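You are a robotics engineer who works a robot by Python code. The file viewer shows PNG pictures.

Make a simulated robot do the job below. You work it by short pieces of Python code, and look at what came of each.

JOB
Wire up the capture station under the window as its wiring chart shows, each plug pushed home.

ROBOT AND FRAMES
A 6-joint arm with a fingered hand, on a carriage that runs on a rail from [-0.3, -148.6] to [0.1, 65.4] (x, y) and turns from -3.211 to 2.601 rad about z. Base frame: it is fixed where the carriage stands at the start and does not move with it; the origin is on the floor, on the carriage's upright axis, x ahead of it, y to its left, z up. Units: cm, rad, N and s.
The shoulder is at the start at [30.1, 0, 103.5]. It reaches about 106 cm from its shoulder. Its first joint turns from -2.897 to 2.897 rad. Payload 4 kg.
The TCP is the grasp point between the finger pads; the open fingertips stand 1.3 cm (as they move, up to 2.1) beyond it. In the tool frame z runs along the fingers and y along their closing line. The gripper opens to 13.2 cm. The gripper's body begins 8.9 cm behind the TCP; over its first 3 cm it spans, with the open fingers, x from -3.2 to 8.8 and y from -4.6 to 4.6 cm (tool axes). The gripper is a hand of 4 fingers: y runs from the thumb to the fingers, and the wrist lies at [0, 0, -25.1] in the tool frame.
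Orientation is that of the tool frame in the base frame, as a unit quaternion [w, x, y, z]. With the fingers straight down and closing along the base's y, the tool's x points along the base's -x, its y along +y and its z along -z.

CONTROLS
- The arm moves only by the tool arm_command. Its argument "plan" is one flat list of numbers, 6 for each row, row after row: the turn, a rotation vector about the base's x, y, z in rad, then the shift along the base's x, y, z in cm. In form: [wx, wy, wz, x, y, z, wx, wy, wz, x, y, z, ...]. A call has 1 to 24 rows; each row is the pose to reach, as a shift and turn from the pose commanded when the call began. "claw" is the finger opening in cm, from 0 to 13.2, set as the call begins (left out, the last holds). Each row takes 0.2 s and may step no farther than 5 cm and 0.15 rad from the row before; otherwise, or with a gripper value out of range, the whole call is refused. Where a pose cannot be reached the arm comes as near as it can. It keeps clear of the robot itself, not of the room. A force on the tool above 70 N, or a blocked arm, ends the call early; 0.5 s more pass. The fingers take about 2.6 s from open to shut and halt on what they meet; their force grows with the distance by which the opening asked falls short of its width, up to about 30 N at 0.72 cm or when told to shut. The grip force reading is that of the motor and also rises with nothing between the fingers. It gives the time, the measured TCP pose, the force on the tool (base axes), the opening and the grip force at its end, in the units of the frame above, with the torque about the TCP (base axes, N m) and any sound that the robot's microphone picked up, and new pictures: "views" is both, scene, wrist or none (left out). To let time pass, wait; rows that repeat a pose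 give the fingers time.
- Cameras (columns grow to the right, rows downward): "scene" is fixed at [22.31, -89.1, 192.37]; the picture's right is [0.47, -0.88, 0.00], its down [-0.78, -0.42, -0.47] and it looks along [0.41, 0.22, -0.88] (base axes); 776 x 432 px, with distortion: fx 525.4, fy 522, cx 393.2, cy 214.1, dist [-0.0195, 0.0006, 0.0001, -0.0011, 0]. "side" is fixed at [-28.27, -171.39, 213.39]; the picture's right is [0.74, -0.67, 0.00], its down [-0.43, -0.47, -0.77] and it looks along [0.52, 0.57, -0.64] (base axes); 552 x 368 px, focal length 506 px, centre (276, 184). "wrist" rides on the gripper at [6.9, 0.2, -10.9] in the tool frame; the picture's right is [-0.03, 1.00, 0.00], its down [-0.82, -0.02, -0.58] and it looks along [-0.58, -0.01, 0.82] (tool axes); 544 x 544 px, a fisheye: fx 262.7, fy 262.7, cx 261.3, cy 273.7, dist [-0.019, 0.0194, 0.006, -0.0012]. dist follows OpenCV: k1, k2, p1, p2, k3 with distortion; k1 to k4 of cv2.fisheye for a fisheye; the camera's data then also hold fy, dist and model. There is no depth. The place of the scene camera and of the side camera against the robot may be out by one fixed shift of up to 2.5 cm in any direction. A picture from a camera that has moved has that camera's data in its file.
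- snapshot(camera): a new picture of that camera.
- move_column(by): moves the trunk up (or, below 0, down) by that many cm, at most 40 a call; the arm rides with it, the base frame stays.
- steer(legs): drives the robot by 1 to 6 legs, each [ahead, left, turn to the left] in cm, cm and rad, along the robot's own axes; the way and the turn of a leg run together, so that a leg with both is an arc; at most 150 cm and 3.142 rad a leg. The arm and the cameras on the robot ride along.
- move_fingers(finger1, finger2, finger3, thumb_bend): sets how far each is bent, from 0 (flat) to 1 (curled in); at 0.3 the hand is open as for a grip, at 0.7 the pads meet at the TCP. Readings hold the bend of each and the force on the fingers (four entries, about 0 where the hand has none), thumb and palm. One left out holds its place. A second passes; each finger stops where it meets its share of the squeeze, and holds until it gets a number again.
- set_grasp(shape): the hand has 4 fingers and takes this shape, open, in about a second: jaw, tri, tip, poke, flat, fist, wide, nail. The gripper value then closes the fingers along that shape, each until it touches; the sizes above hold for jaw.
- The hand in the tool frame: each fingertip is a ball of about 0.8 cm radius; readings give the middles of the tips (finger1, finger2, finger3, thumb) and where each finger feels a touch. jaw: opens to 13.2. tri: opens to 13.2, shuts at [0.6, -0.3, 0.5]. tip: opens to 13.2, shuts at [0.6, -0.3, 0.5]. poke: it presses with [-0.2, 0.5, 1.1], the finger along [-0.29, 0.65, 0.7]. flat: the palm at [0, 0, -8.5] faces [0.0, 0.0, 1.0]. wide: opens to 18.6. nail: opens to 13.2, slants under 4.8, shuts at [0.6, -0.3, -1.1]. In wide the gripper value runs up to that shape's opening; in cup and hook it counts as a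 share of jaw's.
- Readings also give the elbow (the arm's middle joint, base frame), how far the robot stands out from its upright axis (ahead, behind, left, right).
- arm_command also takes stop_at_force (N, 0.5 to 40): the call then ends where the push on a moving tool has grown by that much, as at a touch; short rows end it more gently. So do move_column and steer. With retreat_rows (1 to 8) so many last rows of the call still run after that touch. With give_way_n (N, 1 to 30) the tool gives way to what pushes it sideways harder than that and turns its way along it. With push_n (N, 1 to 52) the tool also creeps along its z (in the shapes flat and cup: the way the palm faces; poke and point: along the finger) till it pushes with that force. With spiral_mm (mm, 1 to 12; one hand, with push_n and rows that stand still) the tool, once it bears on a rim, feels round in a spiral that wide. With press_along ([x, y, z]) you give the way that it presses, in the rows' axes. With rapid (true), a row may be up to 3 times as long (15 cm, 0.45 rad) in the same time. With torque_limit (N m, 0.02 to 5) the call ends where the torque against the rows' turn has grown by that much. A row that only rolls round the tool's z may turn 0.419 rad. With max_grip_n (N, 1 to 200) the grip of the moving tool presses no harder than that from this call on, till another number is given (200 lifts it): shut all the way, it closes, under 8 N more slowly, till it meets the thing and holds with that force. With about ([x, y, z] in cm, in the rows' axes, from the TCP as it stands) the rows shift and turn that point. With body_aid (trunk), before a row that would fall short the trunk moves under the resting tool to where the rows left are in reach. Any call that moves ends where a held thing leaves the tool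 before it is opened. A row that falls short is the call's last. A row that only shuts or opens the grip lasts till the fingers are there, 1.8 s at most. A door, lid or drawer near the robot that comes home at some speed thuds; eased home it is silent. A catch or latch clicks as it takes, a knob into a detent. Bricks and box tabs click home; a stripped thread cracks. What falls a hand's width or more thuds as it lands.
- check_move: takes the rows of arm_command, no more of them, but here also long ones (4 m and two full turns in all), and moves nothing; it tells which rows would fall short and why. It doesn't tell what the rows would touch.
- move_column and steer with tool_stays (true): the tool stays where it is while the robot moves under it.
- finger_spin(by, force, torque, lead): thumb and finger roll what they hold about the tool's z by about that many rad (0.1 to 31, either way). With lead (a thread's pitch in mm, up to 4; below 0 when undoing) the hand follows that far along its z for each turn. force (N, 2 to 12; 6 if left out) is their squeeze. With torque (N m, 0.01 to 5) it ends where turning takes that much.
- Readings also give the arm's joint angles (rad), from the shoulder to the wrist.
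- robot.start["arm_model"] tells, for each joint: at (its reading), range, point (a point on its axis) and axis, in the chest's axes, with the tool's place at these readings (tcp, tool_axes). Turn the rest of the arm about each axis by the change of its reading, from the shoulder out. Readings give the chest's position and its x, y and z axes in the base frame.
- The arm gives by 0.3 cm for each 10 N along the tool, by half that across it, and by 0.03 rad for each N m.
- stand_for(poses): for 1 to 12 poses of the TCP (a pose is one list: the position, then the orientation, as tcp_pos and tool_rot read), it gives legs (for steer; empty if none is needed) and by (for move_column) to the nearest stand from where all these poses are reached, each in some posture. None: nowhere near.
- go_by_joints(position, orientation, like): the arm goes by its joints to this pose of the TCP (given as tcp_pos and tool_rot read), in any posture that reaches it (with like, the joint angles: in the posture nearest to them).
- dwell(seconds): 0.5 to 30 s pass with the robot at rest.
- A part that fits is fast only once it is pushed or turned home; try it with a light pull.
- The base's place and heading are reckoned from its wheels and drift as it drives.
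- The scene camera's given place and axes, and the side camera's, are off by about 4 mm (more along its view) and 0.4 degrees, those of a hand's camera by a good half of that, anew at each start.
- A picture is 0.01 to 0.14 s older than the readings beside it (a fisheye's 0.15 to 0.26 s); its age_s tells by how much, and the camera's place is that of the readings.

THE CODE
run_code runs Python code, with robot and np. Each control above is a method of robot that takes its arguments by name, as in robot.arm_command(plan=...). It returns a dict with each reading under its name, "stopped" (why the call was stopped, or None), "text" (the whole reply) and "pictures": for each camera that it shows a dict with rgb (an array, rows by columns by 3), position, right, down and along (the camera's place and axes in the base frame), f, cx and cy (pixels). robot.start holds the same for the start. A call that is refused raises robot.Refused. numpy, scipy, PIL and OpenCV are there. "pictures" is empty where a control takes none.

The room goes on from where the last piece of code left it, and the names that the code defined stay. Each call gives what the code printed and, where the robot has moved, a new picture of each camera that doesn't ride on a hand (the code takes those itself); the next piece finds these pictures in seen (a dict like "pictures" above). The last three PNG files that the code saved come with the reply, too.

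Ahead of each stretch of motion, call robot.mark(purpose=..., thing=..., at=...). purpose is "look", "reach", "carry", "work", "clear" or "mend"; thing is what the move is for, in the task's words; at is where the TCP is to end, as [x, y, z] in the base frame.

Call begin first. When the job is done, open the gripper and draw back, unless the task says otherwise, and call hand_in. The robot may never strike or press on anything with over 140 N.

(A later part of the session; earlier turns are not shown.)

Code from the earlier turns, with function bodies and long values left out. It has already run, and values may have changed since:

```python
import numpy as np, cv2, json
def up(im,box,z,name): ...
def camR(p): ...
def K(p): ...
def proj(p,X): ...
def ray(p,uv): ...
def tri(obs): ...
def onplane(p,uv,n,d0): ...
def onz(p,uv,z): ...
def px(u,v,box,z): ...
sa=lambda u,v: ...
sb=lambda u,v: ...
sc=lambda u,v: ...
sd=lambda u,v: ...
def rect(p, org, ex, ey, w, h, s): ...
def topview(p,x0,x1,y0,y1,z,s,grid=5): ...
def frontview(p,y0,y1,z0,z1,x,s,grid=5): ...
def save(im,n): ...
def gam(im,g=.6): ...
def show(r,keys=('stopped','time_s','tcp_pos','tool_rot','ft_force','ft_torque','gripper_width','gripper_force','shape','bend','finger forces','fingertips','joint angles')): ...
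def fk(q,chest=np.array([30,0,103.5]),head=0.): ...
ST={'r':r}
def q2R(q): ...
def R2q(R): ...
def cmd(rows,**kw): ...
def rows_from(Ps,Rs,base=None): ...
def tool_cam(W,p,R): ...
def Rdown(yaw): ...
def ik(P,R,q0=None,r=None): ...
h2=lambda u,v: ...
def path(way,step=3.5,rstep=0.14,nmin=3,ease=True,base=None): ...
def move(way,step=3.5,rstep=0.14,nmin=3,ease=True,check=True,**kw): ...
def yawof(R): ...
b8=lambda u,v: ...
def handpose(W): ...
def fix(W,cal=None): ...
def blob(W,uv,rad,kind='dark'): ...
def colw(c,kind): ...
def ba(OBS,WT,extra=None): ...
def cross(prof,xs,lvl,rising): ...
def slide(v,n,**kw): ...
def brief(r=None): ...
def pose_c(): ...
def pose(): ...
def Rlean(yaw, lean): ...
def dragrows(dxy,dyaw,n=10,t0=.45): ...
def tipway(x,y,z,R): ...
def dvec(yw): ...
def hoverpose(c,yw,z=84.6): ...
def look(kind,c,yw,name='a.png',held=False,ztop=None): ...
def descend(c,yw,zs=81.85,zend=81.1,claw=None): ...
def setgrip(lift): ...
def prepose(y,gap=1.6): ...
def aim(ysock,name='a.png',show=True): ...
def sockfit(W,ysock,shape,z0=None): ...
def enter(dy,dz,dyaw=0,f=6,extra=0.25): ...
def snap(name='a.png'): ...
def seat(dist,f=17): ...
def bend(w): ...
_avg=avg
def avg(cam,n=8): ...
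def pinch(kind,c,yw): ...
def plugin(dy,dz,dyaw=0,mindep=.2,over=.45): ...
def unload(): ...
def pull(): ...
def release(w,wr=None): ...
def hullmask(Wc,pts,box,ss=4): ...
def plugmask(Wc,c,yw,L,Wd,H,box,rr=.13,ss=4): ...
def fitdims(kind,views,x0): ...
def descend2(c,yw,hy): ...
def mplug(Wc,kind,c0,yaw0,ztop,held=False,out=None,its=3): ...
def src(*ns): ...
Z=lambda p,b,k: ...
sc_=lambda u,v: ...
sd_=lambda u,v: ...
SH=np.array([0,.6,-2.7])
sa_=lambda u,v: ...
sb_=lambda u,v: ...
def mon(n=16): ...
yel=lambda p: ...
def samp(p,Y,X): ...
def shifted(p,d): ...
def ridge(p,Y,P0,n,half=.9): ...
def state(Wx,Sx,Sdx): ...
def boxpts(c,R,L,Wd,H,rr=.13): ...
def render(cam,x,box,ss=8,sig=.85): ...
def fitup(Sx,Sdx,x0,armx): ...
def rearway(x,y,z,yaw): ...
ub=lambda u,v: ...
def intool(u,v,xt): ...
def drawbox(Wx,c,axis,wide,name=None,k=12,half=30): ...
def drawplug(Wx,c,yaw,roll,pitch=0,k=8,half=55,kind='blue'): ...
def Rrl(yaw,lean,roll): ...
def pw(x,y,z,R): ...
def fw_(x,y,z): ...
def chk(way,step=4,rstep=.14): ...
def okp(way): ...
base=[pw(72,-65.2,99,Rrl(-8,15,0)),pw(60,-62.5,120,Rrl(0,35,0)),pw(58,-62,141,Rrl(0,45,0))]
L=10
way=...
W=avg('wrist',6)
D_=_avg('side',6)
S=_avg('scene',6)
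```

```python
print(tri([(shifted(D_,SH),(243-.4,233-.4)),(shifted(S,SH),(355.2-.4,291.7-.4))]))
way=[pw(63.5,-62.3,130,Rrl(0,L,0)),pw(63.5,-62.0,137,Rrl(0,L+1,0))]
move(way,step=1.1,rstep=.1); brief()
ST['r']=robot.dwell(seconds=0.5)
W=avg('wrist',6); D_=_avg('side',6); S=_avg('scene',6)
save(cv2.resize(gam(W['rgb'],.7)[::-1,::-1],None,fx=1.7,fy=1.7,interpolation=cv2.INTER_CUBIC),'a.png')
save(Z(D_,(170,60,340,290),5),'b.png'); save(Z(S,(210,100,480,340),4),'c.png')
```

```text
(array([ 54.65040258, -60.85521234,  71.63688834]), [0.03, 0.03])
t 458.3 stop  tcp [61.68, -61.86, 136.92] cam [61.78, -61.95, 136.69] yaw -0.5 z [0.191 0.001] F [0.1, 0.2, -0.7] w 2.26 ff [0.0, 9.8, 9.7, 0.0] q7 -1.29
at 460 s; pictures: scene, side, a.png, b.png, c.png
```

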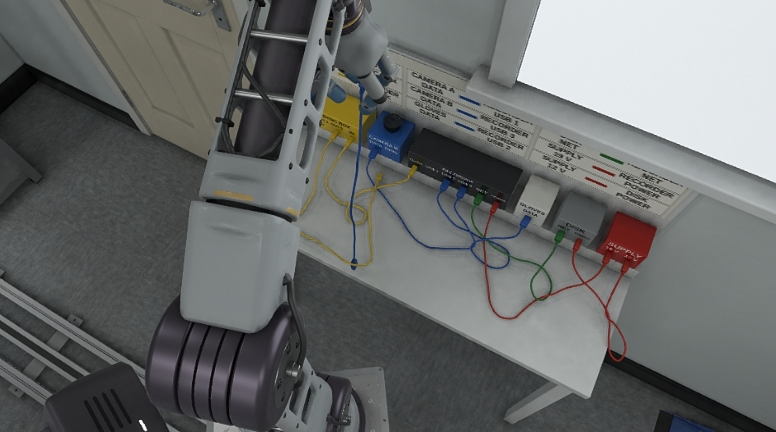

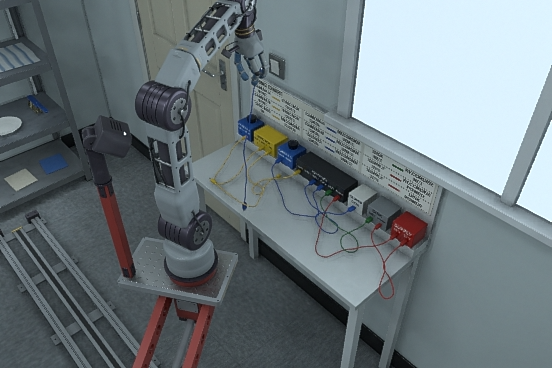

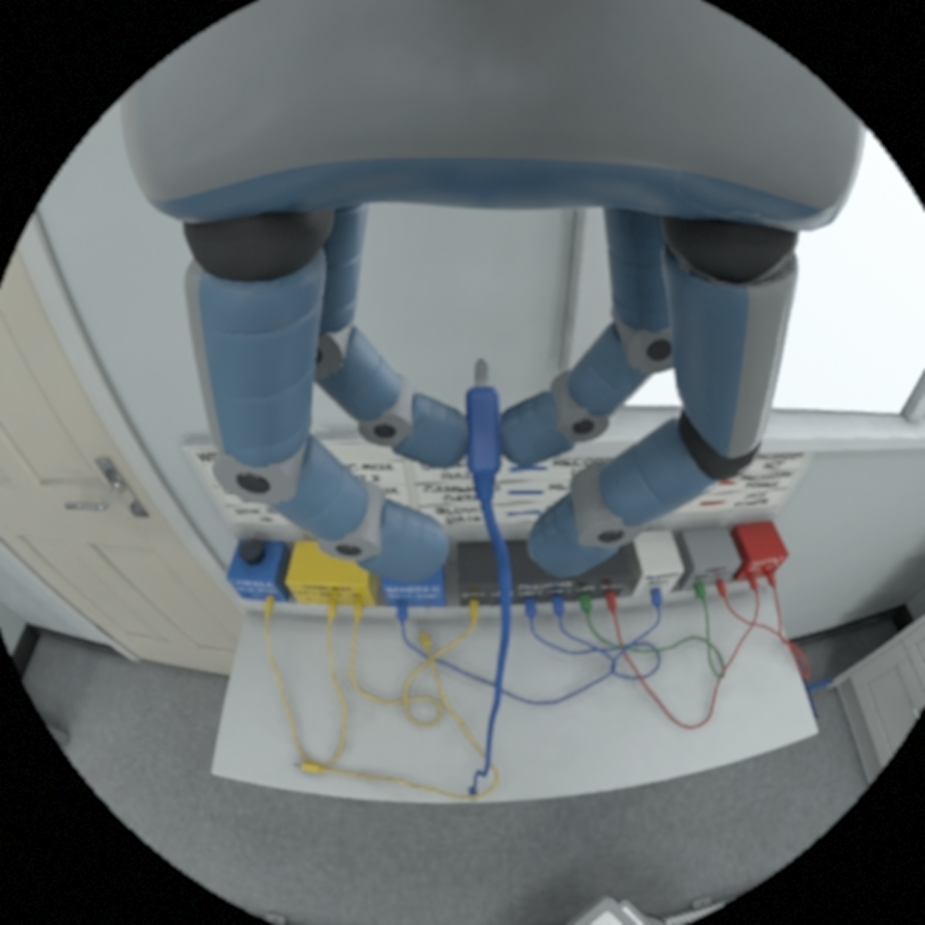

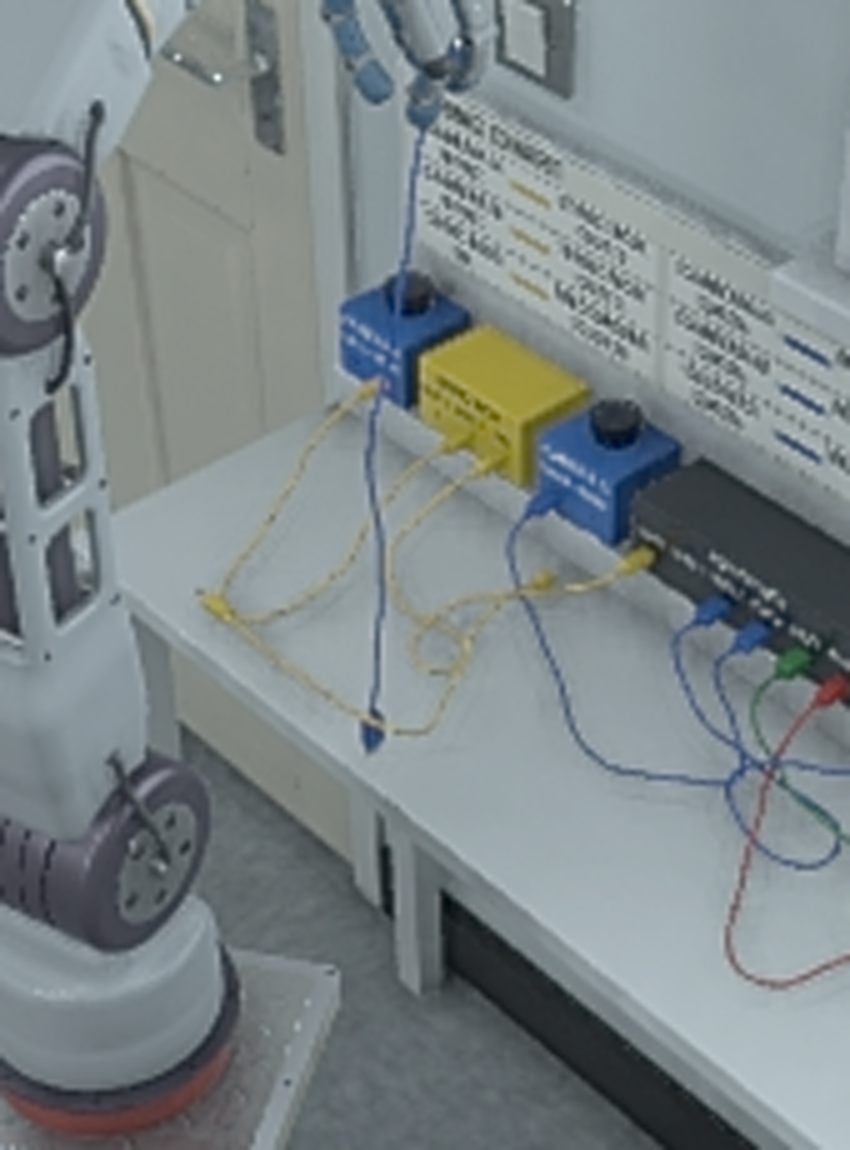

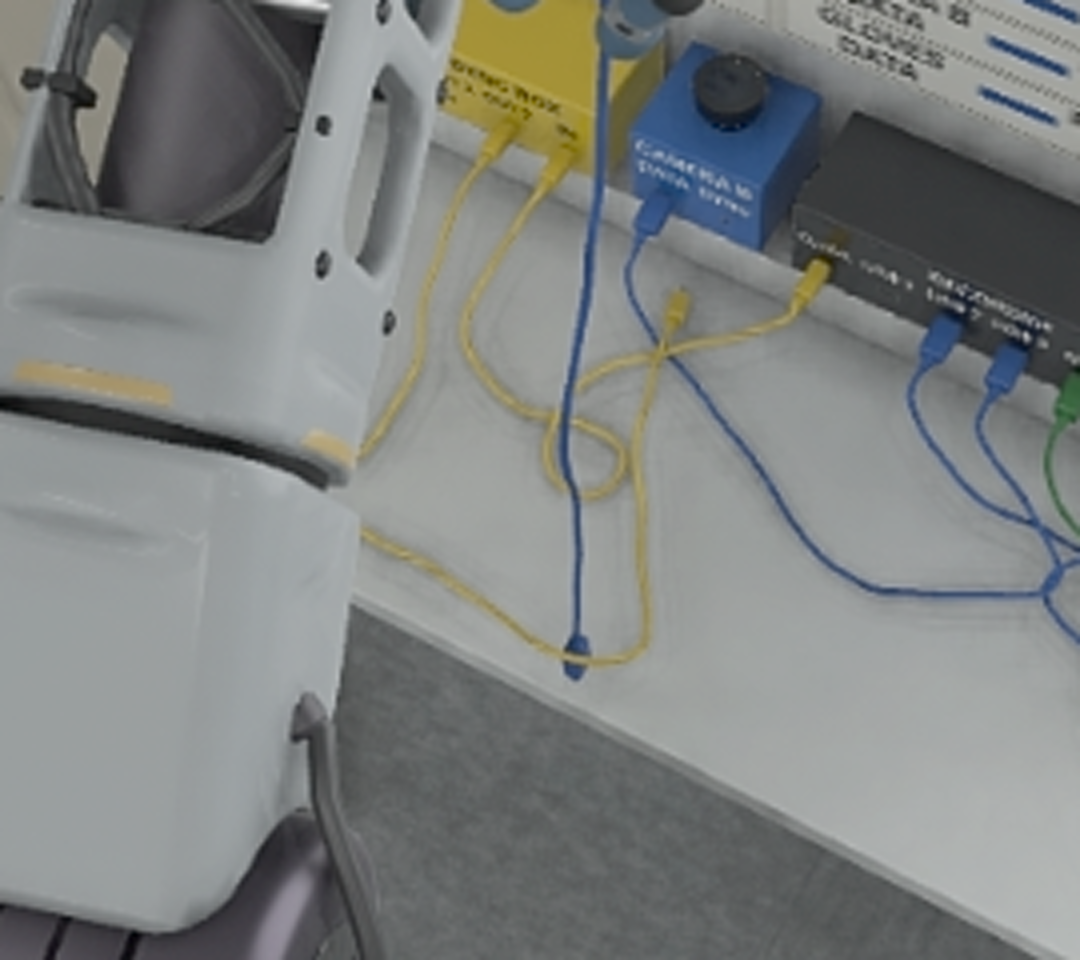

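```python
print(tri([(shifted(D_,SH),(170+373/5-.4,60+735/5-.4)),(shifted(S,SH),(210+576/4-.4,100+658/4-.4))]))
way=[pw(67,-61.6,137.3,Rrl(0,L+1,0)),pw(72,-61.5,137.3,Rrl(0,L+1,0))]
move(way,step=1.3,rstep=.1); brief()
ST['r']=robot.dwell(seconds=0.5)
def views():
    global W,D_,S
    W=avg('wrist',6); D_=_avg('side',6); S=_avg('scene',6)
    save(cv2.resize(gam(W['rgb'],.7)[::-1,::-1],None,fx=1.7,fy=1.7,interpolation=cv2.INTER_CUBIC),'a.png')
    save(Z(D_,(170,60,340,290),5),'b.png'); save(Z(S,(210,100,480,340),4),'c.png')
views()
```

```text
(array([ 56.6212418 , -60.25590094,  83.56958444]), [0.01, 0.01])
t 462.0 stop  tcp [70.23, -61.65, 137.21] cam [70.32, -61.54, 137.14] yaw -0.3 z [0.193 0.006] F [-0.3, 0.6, 0.1] w 2.26 ff [0.0, 9.7, 9.7, 0.1] q7 -1.339
at 466 s; pictures: scene, side, a.png, b.png, c.png
```

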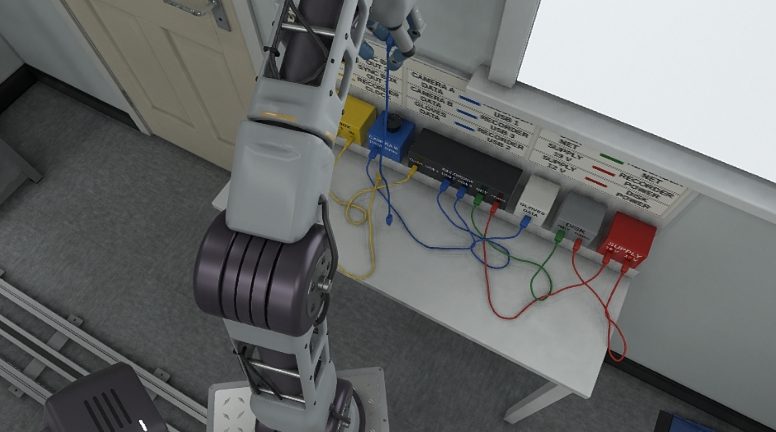

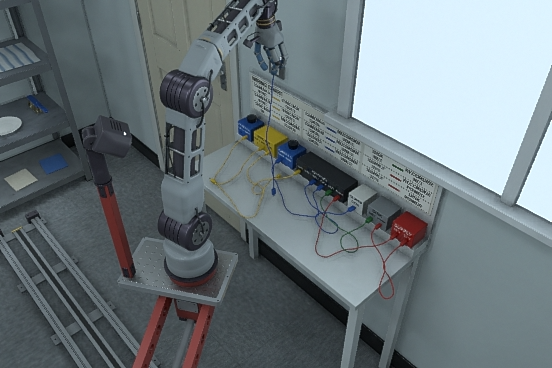

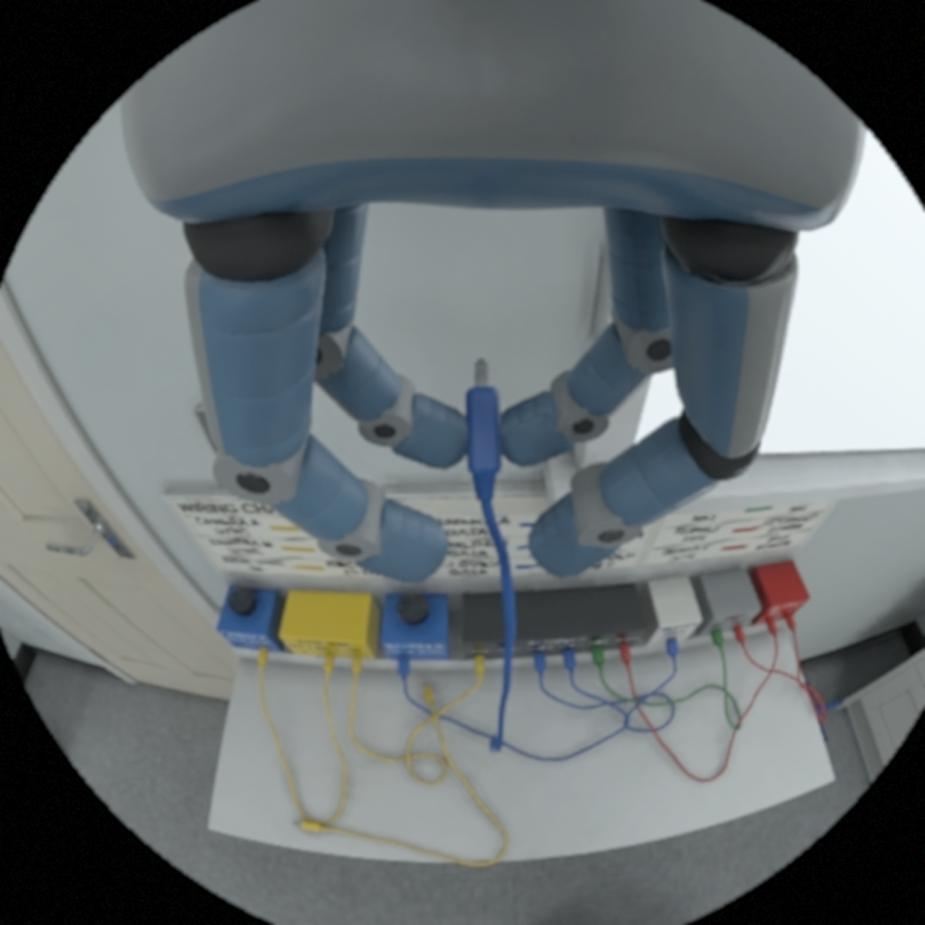

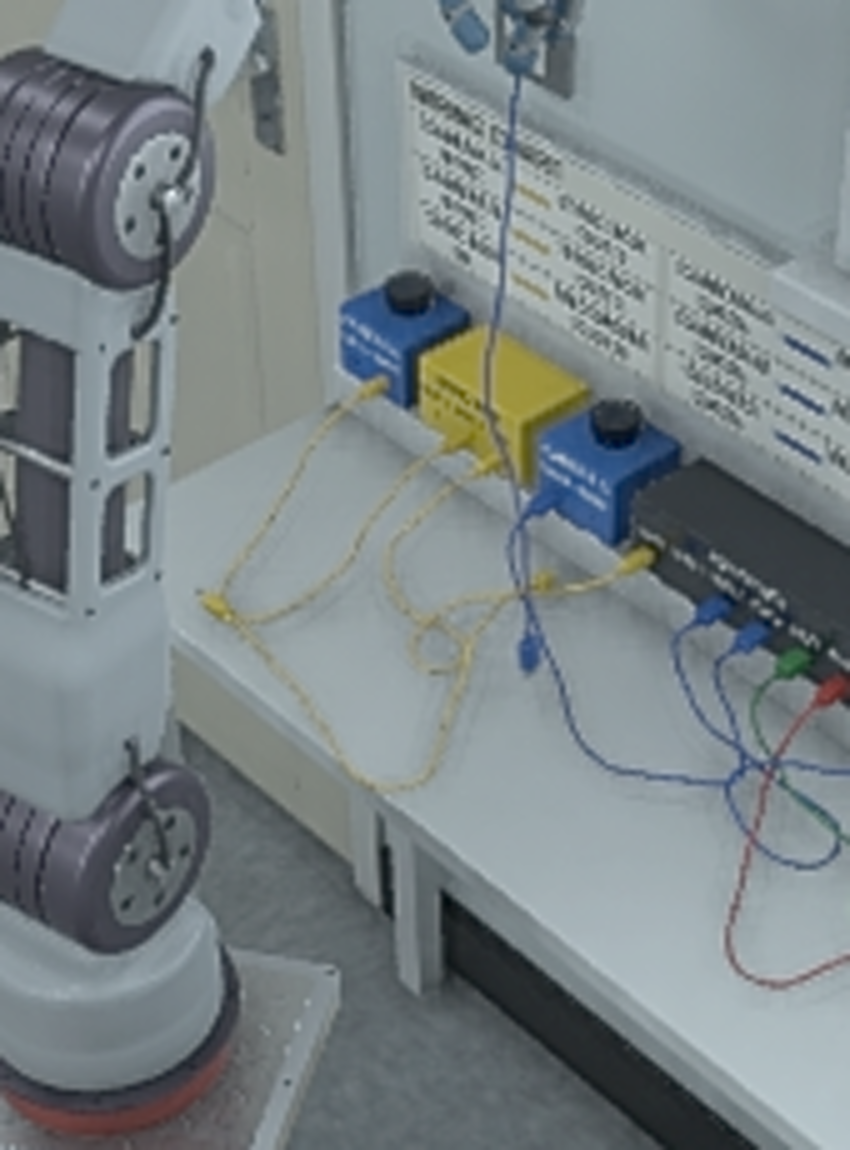

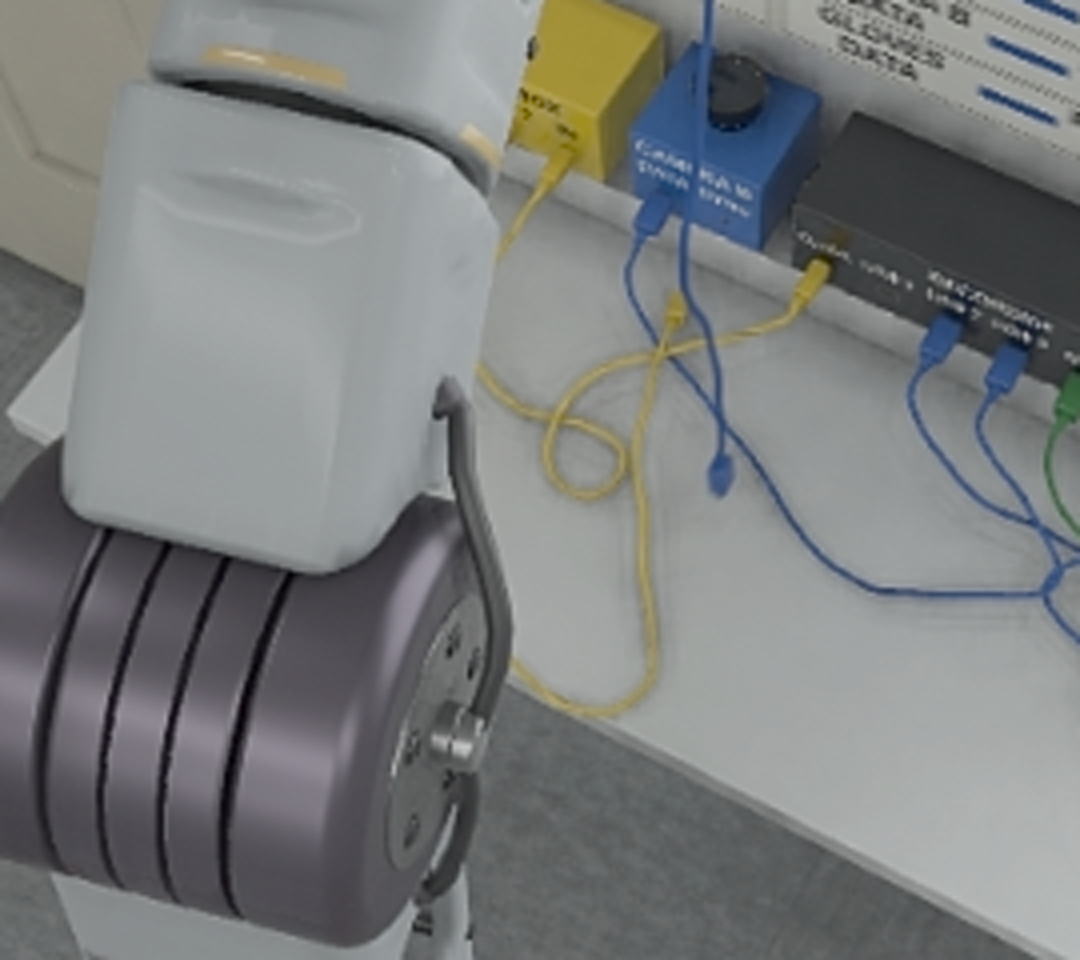

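```python
W=avg('wrist',8); D_=_avg('side',8); S=_avg('scene',8)
def bluec(p,box):
    f=p['rgb'][box[1]:box[3],box[0]:box[2]].astype(float); w=np.maximum(0,f[...,2]-f[...,0]-15); w=cv2.GaussianBlur(w,(0,0),1.8); v,u=np.unravel_index(w.argmax(),w.shape); return (box[0]+u,box[1]+v)
a=bluec(D_,(265,180,285,200)); b=bluec(S,(378,208,402,232)); print(a,b)
X,e=tri([(shifted(D_,SH),a),(shifted(S,SH),b)]); print(X,e)
w=proj(fix(W),X)[0].round().astype(int); print(w)
save(np.hstack([Z(D_,(a[0]-14,a[1]-20,a[0]+14,a[1]+14),16),Z(S,(b[0]-14,b[1]-20,b[0]+14,b[1]+14),16),Z(W,(w[0]-14,w[1]-17,w[0]+14,w[1]+17),16)[::-1,::-1]]),'a.png')
print(robot.snapshot(camera='side')['text'][:200])
```

```text
(np.int64(273), np.int64(191)) (np.int64(388), np.int64(219))
[ 69.48441874 -61.87185327  84.74491293] [0.09, 0.09]
[256  95]
taken
at 467 s; pictures: a.png
```

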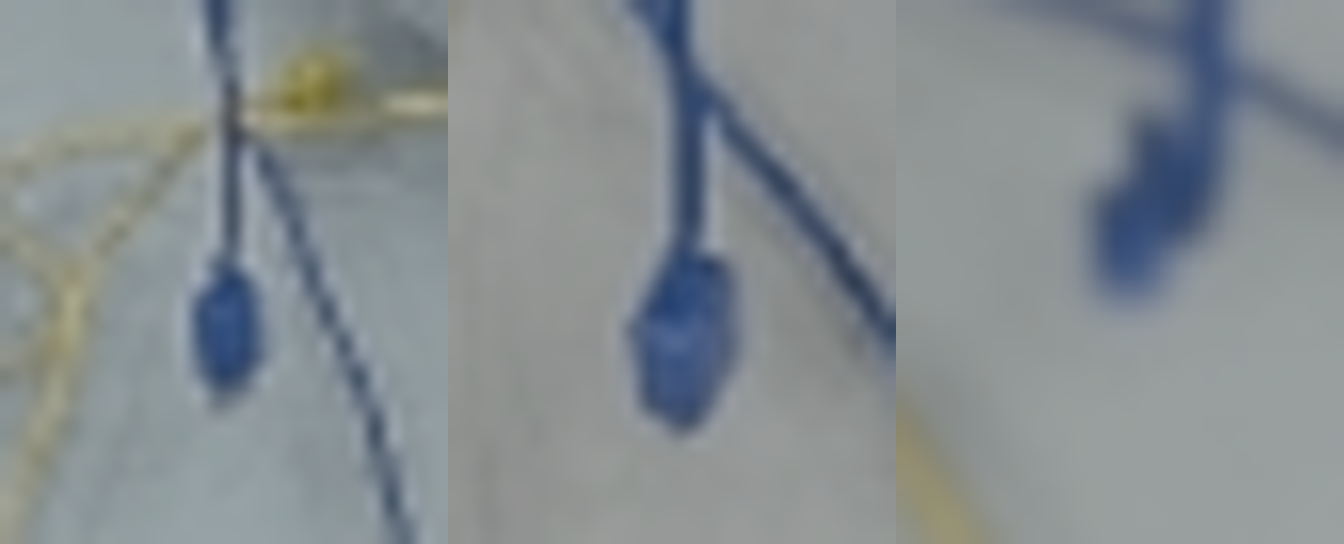

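```python
save(gam(topview(fix(W),50,90,-95,-18,80.3,16),.7),'a.png')
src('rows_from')
```

```text
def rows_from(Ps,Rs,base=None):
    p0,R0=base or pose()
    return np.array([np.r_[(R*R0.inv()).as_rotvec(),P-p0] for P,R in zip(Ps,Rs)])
at 467 s; pictures: a.png
```

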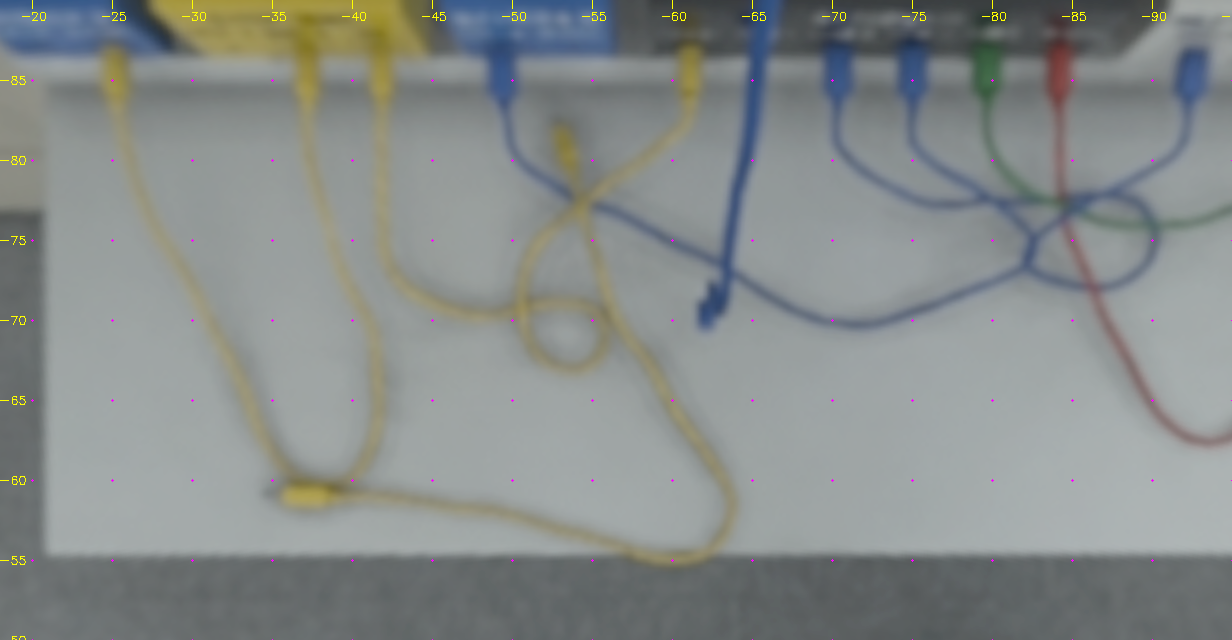

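```python
lay=[pw(68.6,-27.5,135.2,Rrl(11,10,0)),pw(68.3,-34,130.5,Rrl(9,10,-3)),pw(67.8,-46,119,Rrl(2,9,-10)),pw(67,-59,105,Rrl(-12,6,-22)),pw(66,-70,92.5,Rrl(-28,2,-36)),pw(65.5,-76,83,Rrl(-42,0,-45))]
way=[pw(71,-52,139.3,Rrl(3,11,0)),pw(69.2,-34,139.3,Rrl(10,11,0)),pw(68.7,-25.3,137.6,Rrl(12,10.5,0))]
print(okp(way+lay))
if okp(way+lay)[0]:
    robot.mark(purpose='mend',thing='lay the blue cable back on the table',at=[float(v) for v in lay[-1][0]])
    move(way,step=2.45,rstep=.1); brief()
    ST['r']=robot.dwell(seconds=0.7)
    W=avg('wrist',4); D_=_avg('side',4); S=_avg('scene',4)
    save(cv2.resize(gam(W['rgb'],.7)[::-1,::-1],None,fx=1.7,fy=1.7,interpolation=cv2.INTER_CUBIC),'a.png')
    save(Z(D_,(170,30,340,260),5),'b.png'); save(Z(S,(180,60,450,300),4),'c.png')
```

```text
(False, 'would fall short: row 2, 3 (row 2: joint 5 at its end (1 is at the shoulder); short by 0.8 cm and 0.0 rad; another posture of the arm reache')
at 467 s; pictures: scene, side
```

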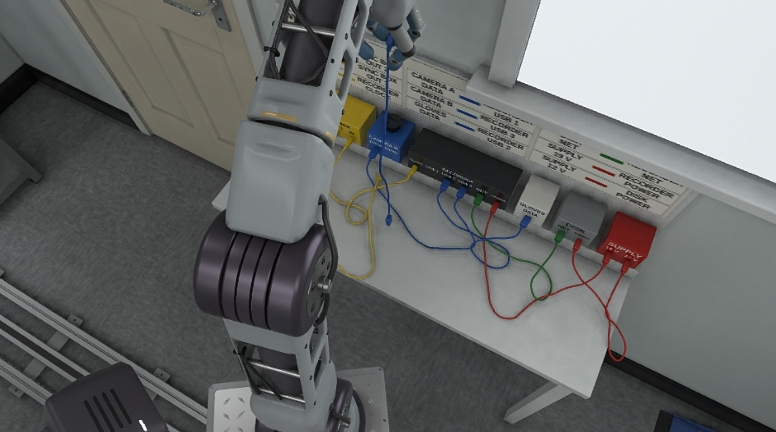

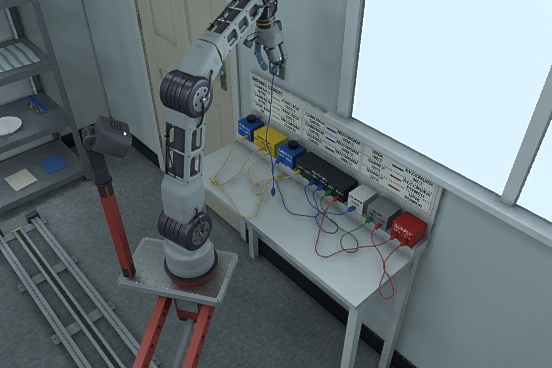

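```python
lay=[pw(68.3,-27.5,134.8,Rrl(11,20,0)),pw(68.1,-34,130.2,Rrl(9,17,-3)),pw(67.7,-46,118.8,Rrl(2,12,-10)),pw(67,-59,105,Rrl(-12,6,-22)),pw(66,-70,92.5,Rrl(-28,2,-36)),pw(65.5,-76,83,Rrl(-42,0,-45))]
way=[pw(71,-52,139,Rrl(3,14,0)),pw(69,-34,139,Rrl(10,20,0)),pw(68.4,-25.3,137.3,Rrl(12,21,0))]
print(okp(way+lay))
if okp(way+lay)[0]:
    robot.mark(purpose='mend',thing='lay the blue cable back on the table',at=[float(v) for v in lay[-1][0]])
    move(way,step=2.45,rstep=.1); brief()
    ST['r']=robot.dwell(seconds=0.7)
    W=avg('wrist',4); D_=_avg('side',4); S=_avg('scene',4)
    save(cv2.resize(gam(W['rgb'],.7)[::-1,::-1],None,fx=1.7,fy=1.7,interpolation=cv2.INTER_CUBIC),'a.png')
    save(Z(D_,(170,30,340,260),5),'b.png'); save(Z(S,(180,60,450,300),4),'c.png')
```

```text
(True, 'every row is in reach')
t 470.0 stop  tcp [66.47, -25.59, 136.97] cam [66.54, -25.51, 136.78] yaw 12.2 z [0.347 0.071] F [-0.2, -0.3, -0.1] w 2.26 ff [0.0, 9.7, 9.7, 0.0] q7 -0.944
at 473 s; pictures: scene, side, a.png, b.png, c.png
```

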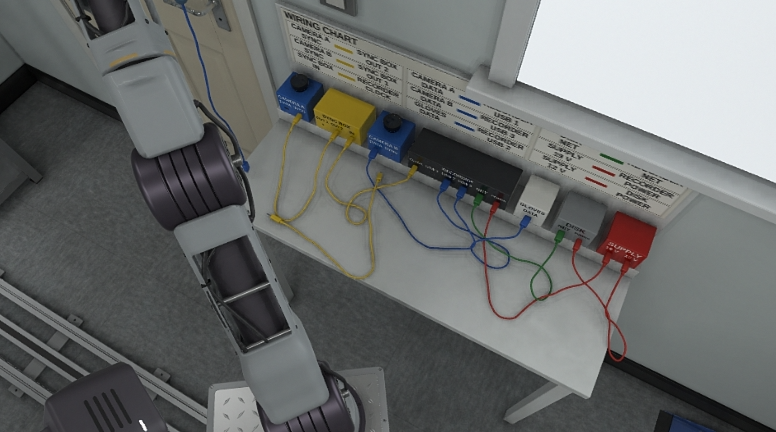

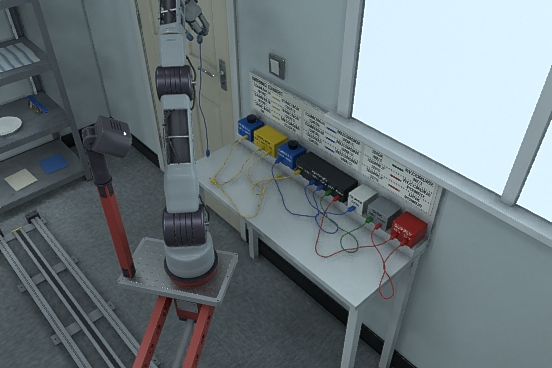

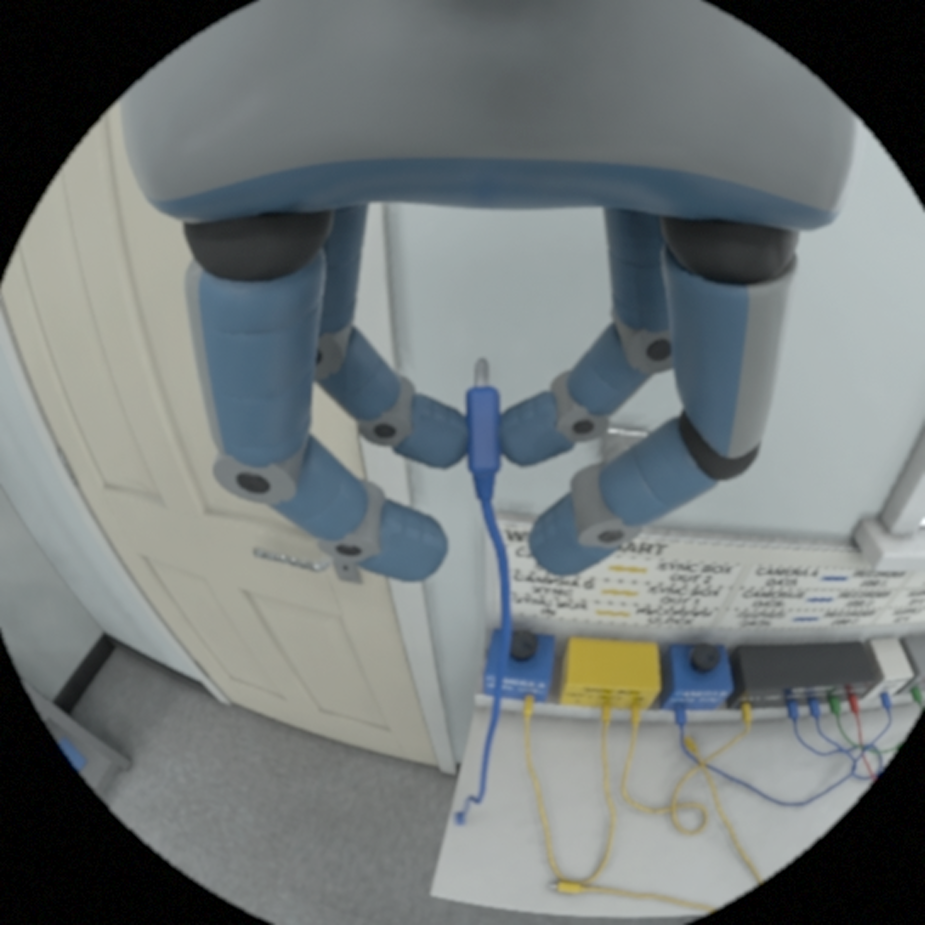

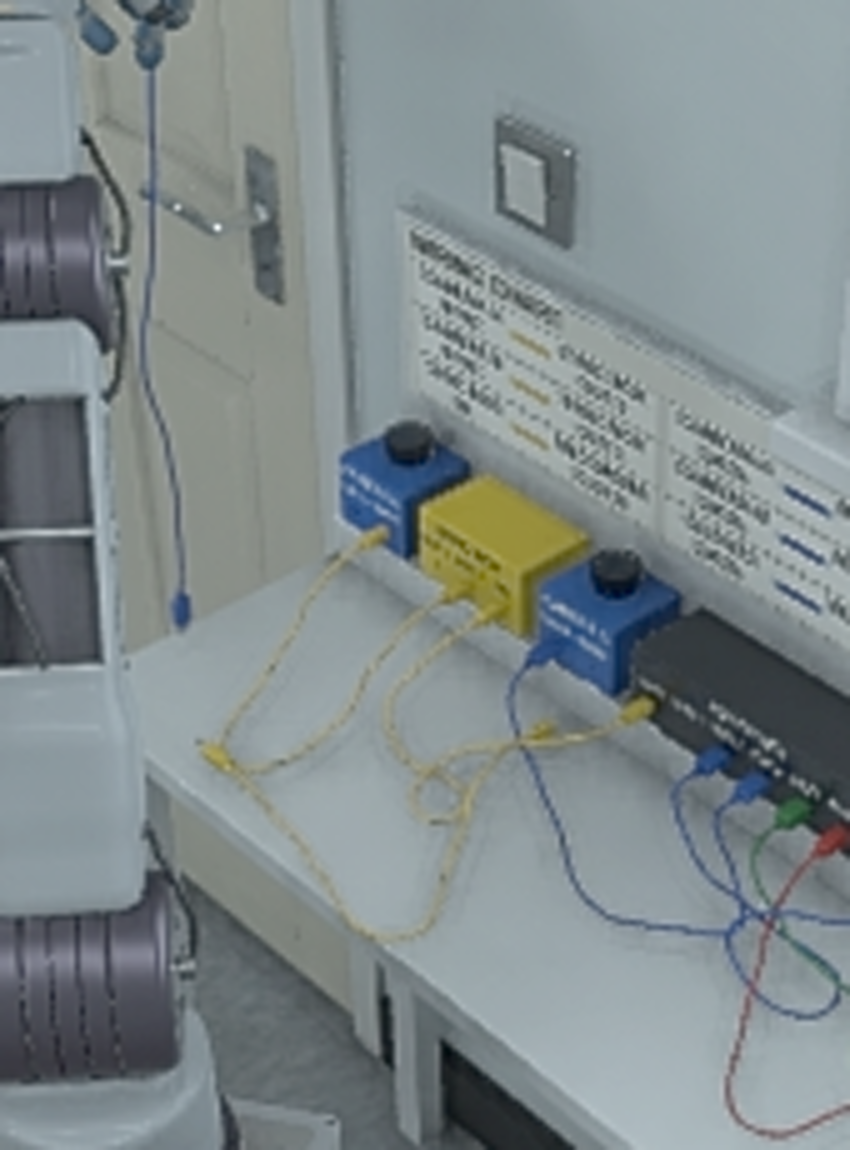

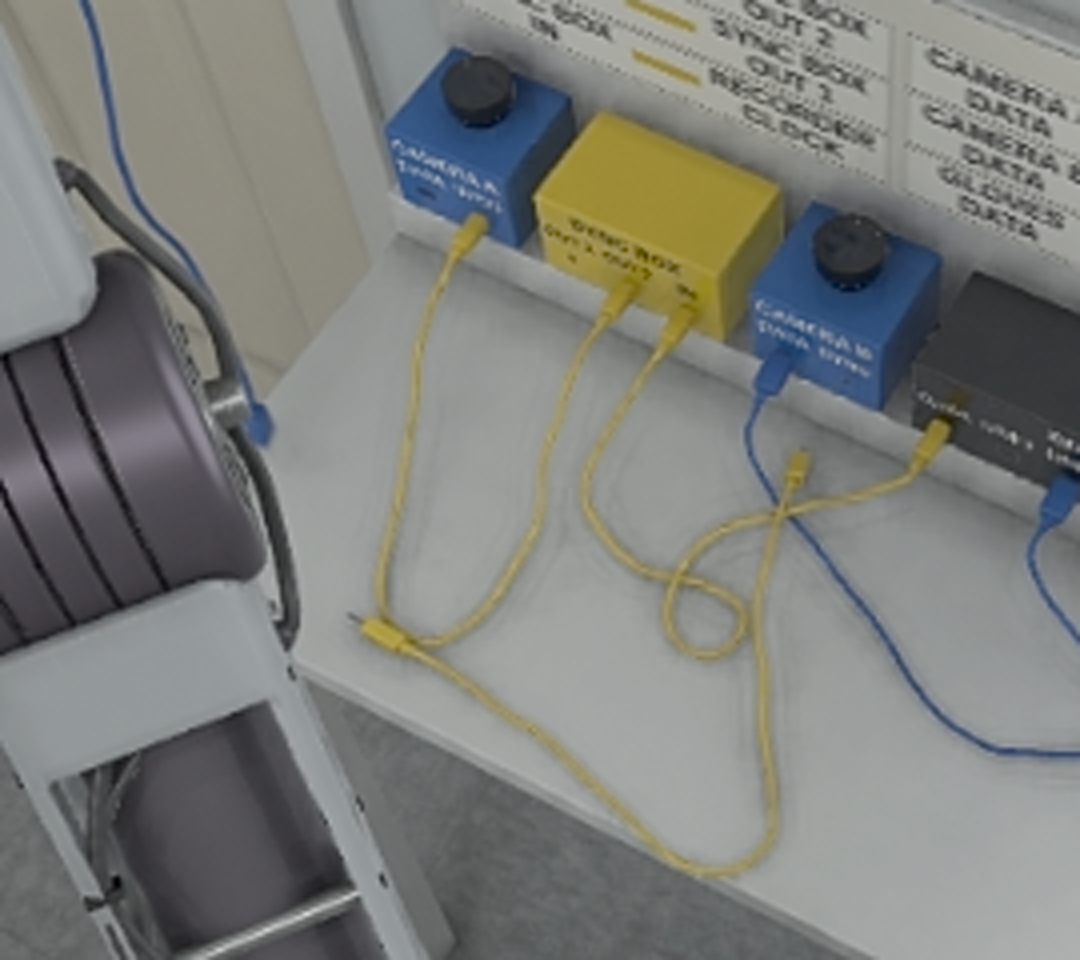

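```python
print(tri([(shifted(D_,SH),(205.8,151.2)),(shifted(S,SH),(244.6,165.8))]))
for i in range(2):
    d=robot.snapshot(camera='side')['pictures']['side']; s=robot.snapshot(camera='scene')['pictures']['scene']
    a=bluec(d,(196,140,222,168)); b=bluec(s,(235,150,268,185)); print(a,b,tri([(shifted(d,SH),a),(shifted(s,SH),b)]))
```

```text
(array([ 64.87086469, -25.90864192,  86.47354861]), [0.27, 0.27])
(np.int64(208), np.int64(153)) (np.int64(247), np.int64(166)) (array([ 65.9487129 , -25.47217018,  84.74253118]), [0.12, 0.12])
(np.int64(208), np.int64(153)) (np.int64(247), np.int64(166)) (array([ 65.9487129 , -25.47217018,  84.74253118]), [0.12, 0.12])
at 474 s; pictures: none, as the robot has not moved
```

```python
lay=[pw(68.4,-28.5,134.5,Rrl(11,20,0)),pw(68.3,-36.5,129.5,Rrl(9,17,-3)),pw(68,-48.5,118.3,Rrl(2,12,-10)),pw(67.3,-61,104.7,Rrl(-12,6,-22)),pw(66.3,-71.5,92,Rrl(-28,2,-36))]
print(okp(lay))
move(lay,step=2.75,rstep=.12); brief()
ST['r']=robot.dwell(seconds=0.5)
W=avg('wrist',4); D_=_avg('side',4); S=_avg('scene',6)
save(cv2.resize(gam(W['rgb'],.7)[::-1,::-1],None,fx=1.7,fy=1.7,interpolation=cv2.INTER_CUBIC),'a.png')
save(Z(D_,(170,100,340,260),6),'b.png'); save(gam(topview(shifted(S,SH),50,90,-95,-18,80.3,16),.7),'c.png')
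```

```text
(True, 'every row is in reach')
t 479.4 stop  tcp [64.66, -70.85, 92.18] cam [64.8, -70.81, 92.13] yaw -28.1 z [0.301 0.502] F [0.2, 0.5, 0.8] w 2.26 ff [0.1, 9.5, 9.7, 0.1] q7 -2.405
at 480 s; pictures: scene, side, a.png, b.png, c.png
```

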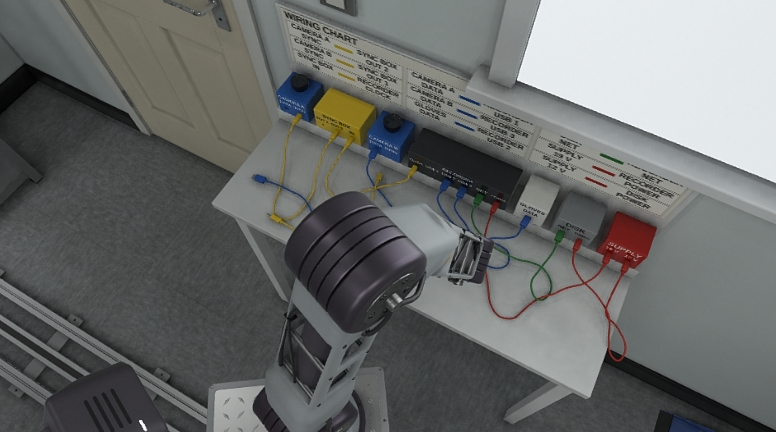

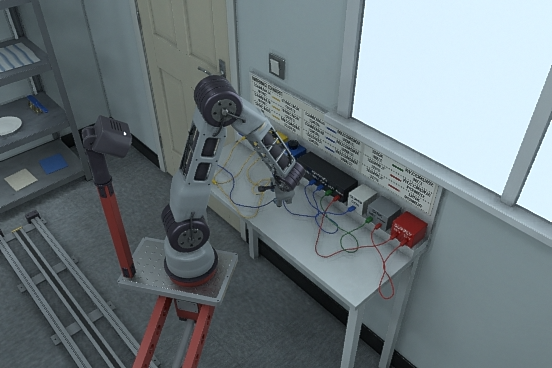

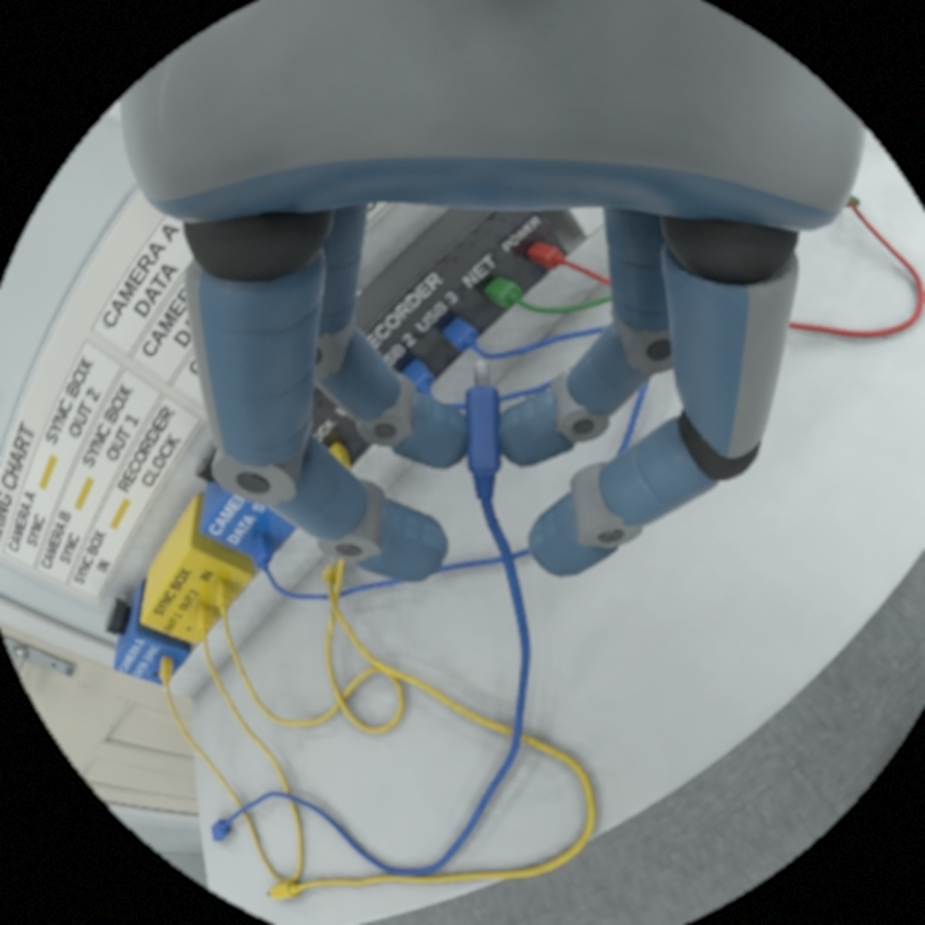

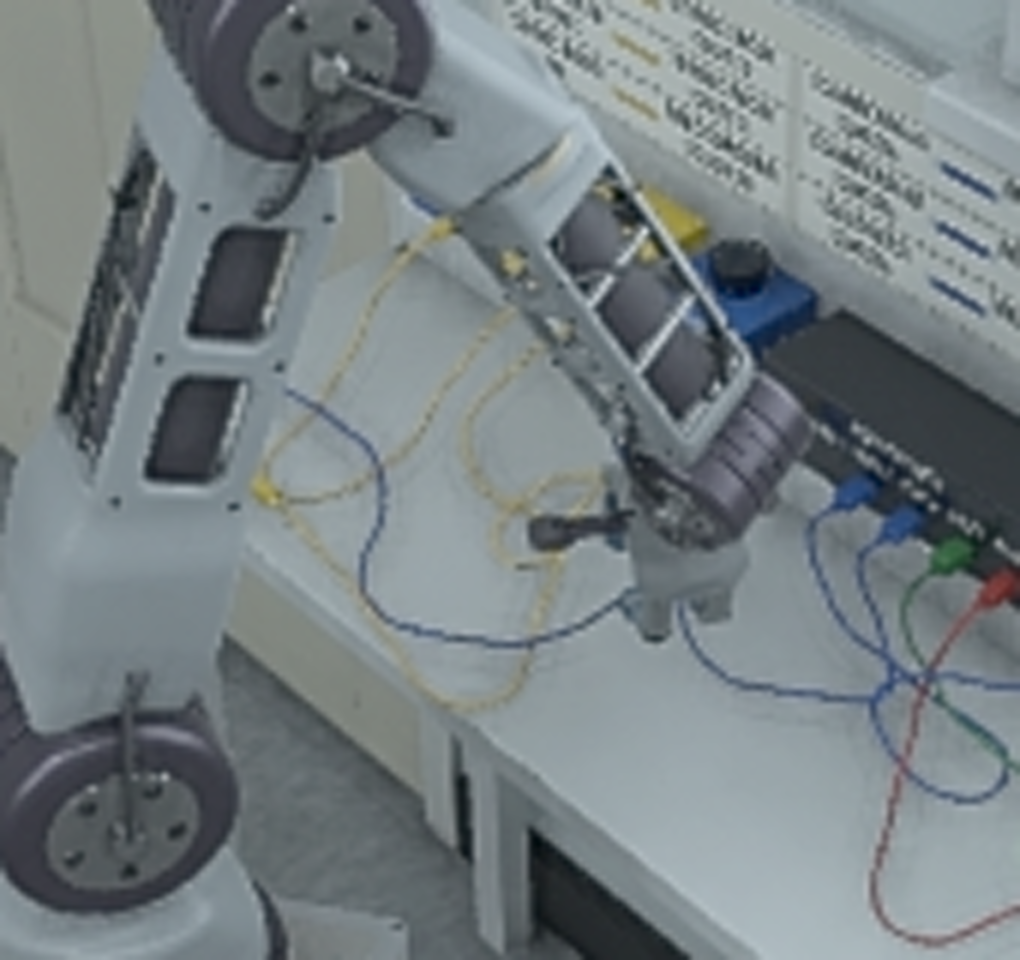

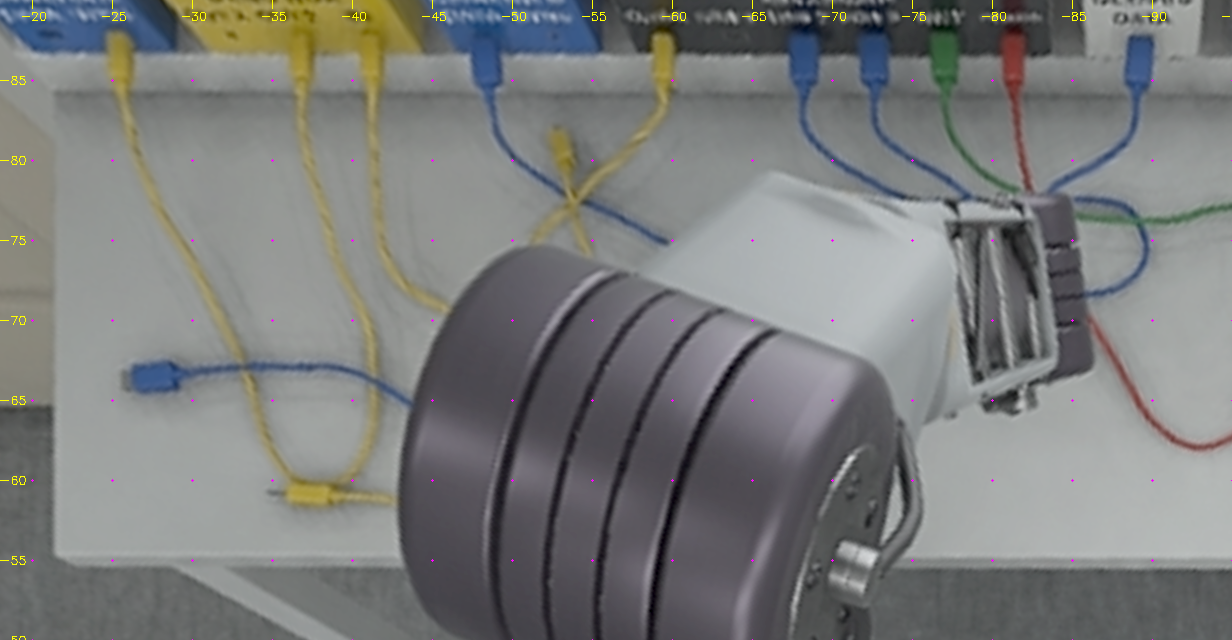

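```python
Rf=Rrl(-40,-12,-46)
way=[pw(65.6,-76,87,Rrl(-36,-6,-43)),pw(65.2,-78,84,Rf)]
print(okp(way+[pw(65.2,-78.2,82.2,Rf)]))
move(way,step=2.0,rstep=.08); brief()
r=slide([0,-.2,-1.8],9,stop_at_force=2.0); brief(); print(r.get('touch'))
ST['r']=robot.dwell(seconds=0.5)
W=avg('wrist',4); D_=_avg('side',4); S=_avg('scene',6)
save(cv2.resize(gam(W['rgb'],.7)[::-1,::-1],None,fx=1.7,fy=1.7,interpolation=cv2.INTER_CUBIC),'a.png')
save(Z(D_,(170,100,340,260),6),'b.png'); save(gam(topview(shifted(S,SH),50,90,-95,-18,80.3,16),.7),'c.png')
p,R=pose(); print('pinch at',(p+R.apply([-1.8,0,.2])).round(2))
```

```text
(True, 'every row is in reach')
t 481.4 stop  tcp [63.84, -77.01, 84.59] cam [63.9, -76.88, 84.48] yaw -40.0 z [0.355 0.644] F [-0.4, 0.6, 0.7] w 2.26 ff [0.1, 9.6, 9.8, 0.0] q7 -2.59 
t 483.6 stop  tcp [63.68, -77.19, 82.76] cam [63.95, -77.11, 82.69] yaw -40.0 z [0.355 0.644] F [0.5, -0.5, -1.5] w 2.26 ff [0.0, 9.7, 9.8, 0.0] q7 -2.649 
[None, [-1.79, 0.6, 0.26], [-1.77, -0.43, 0.26], None]
pinch at [ 65.24 -78.15  82.24]
at 484 s; pictures: scene, side, a.png, b.png, c.png
```

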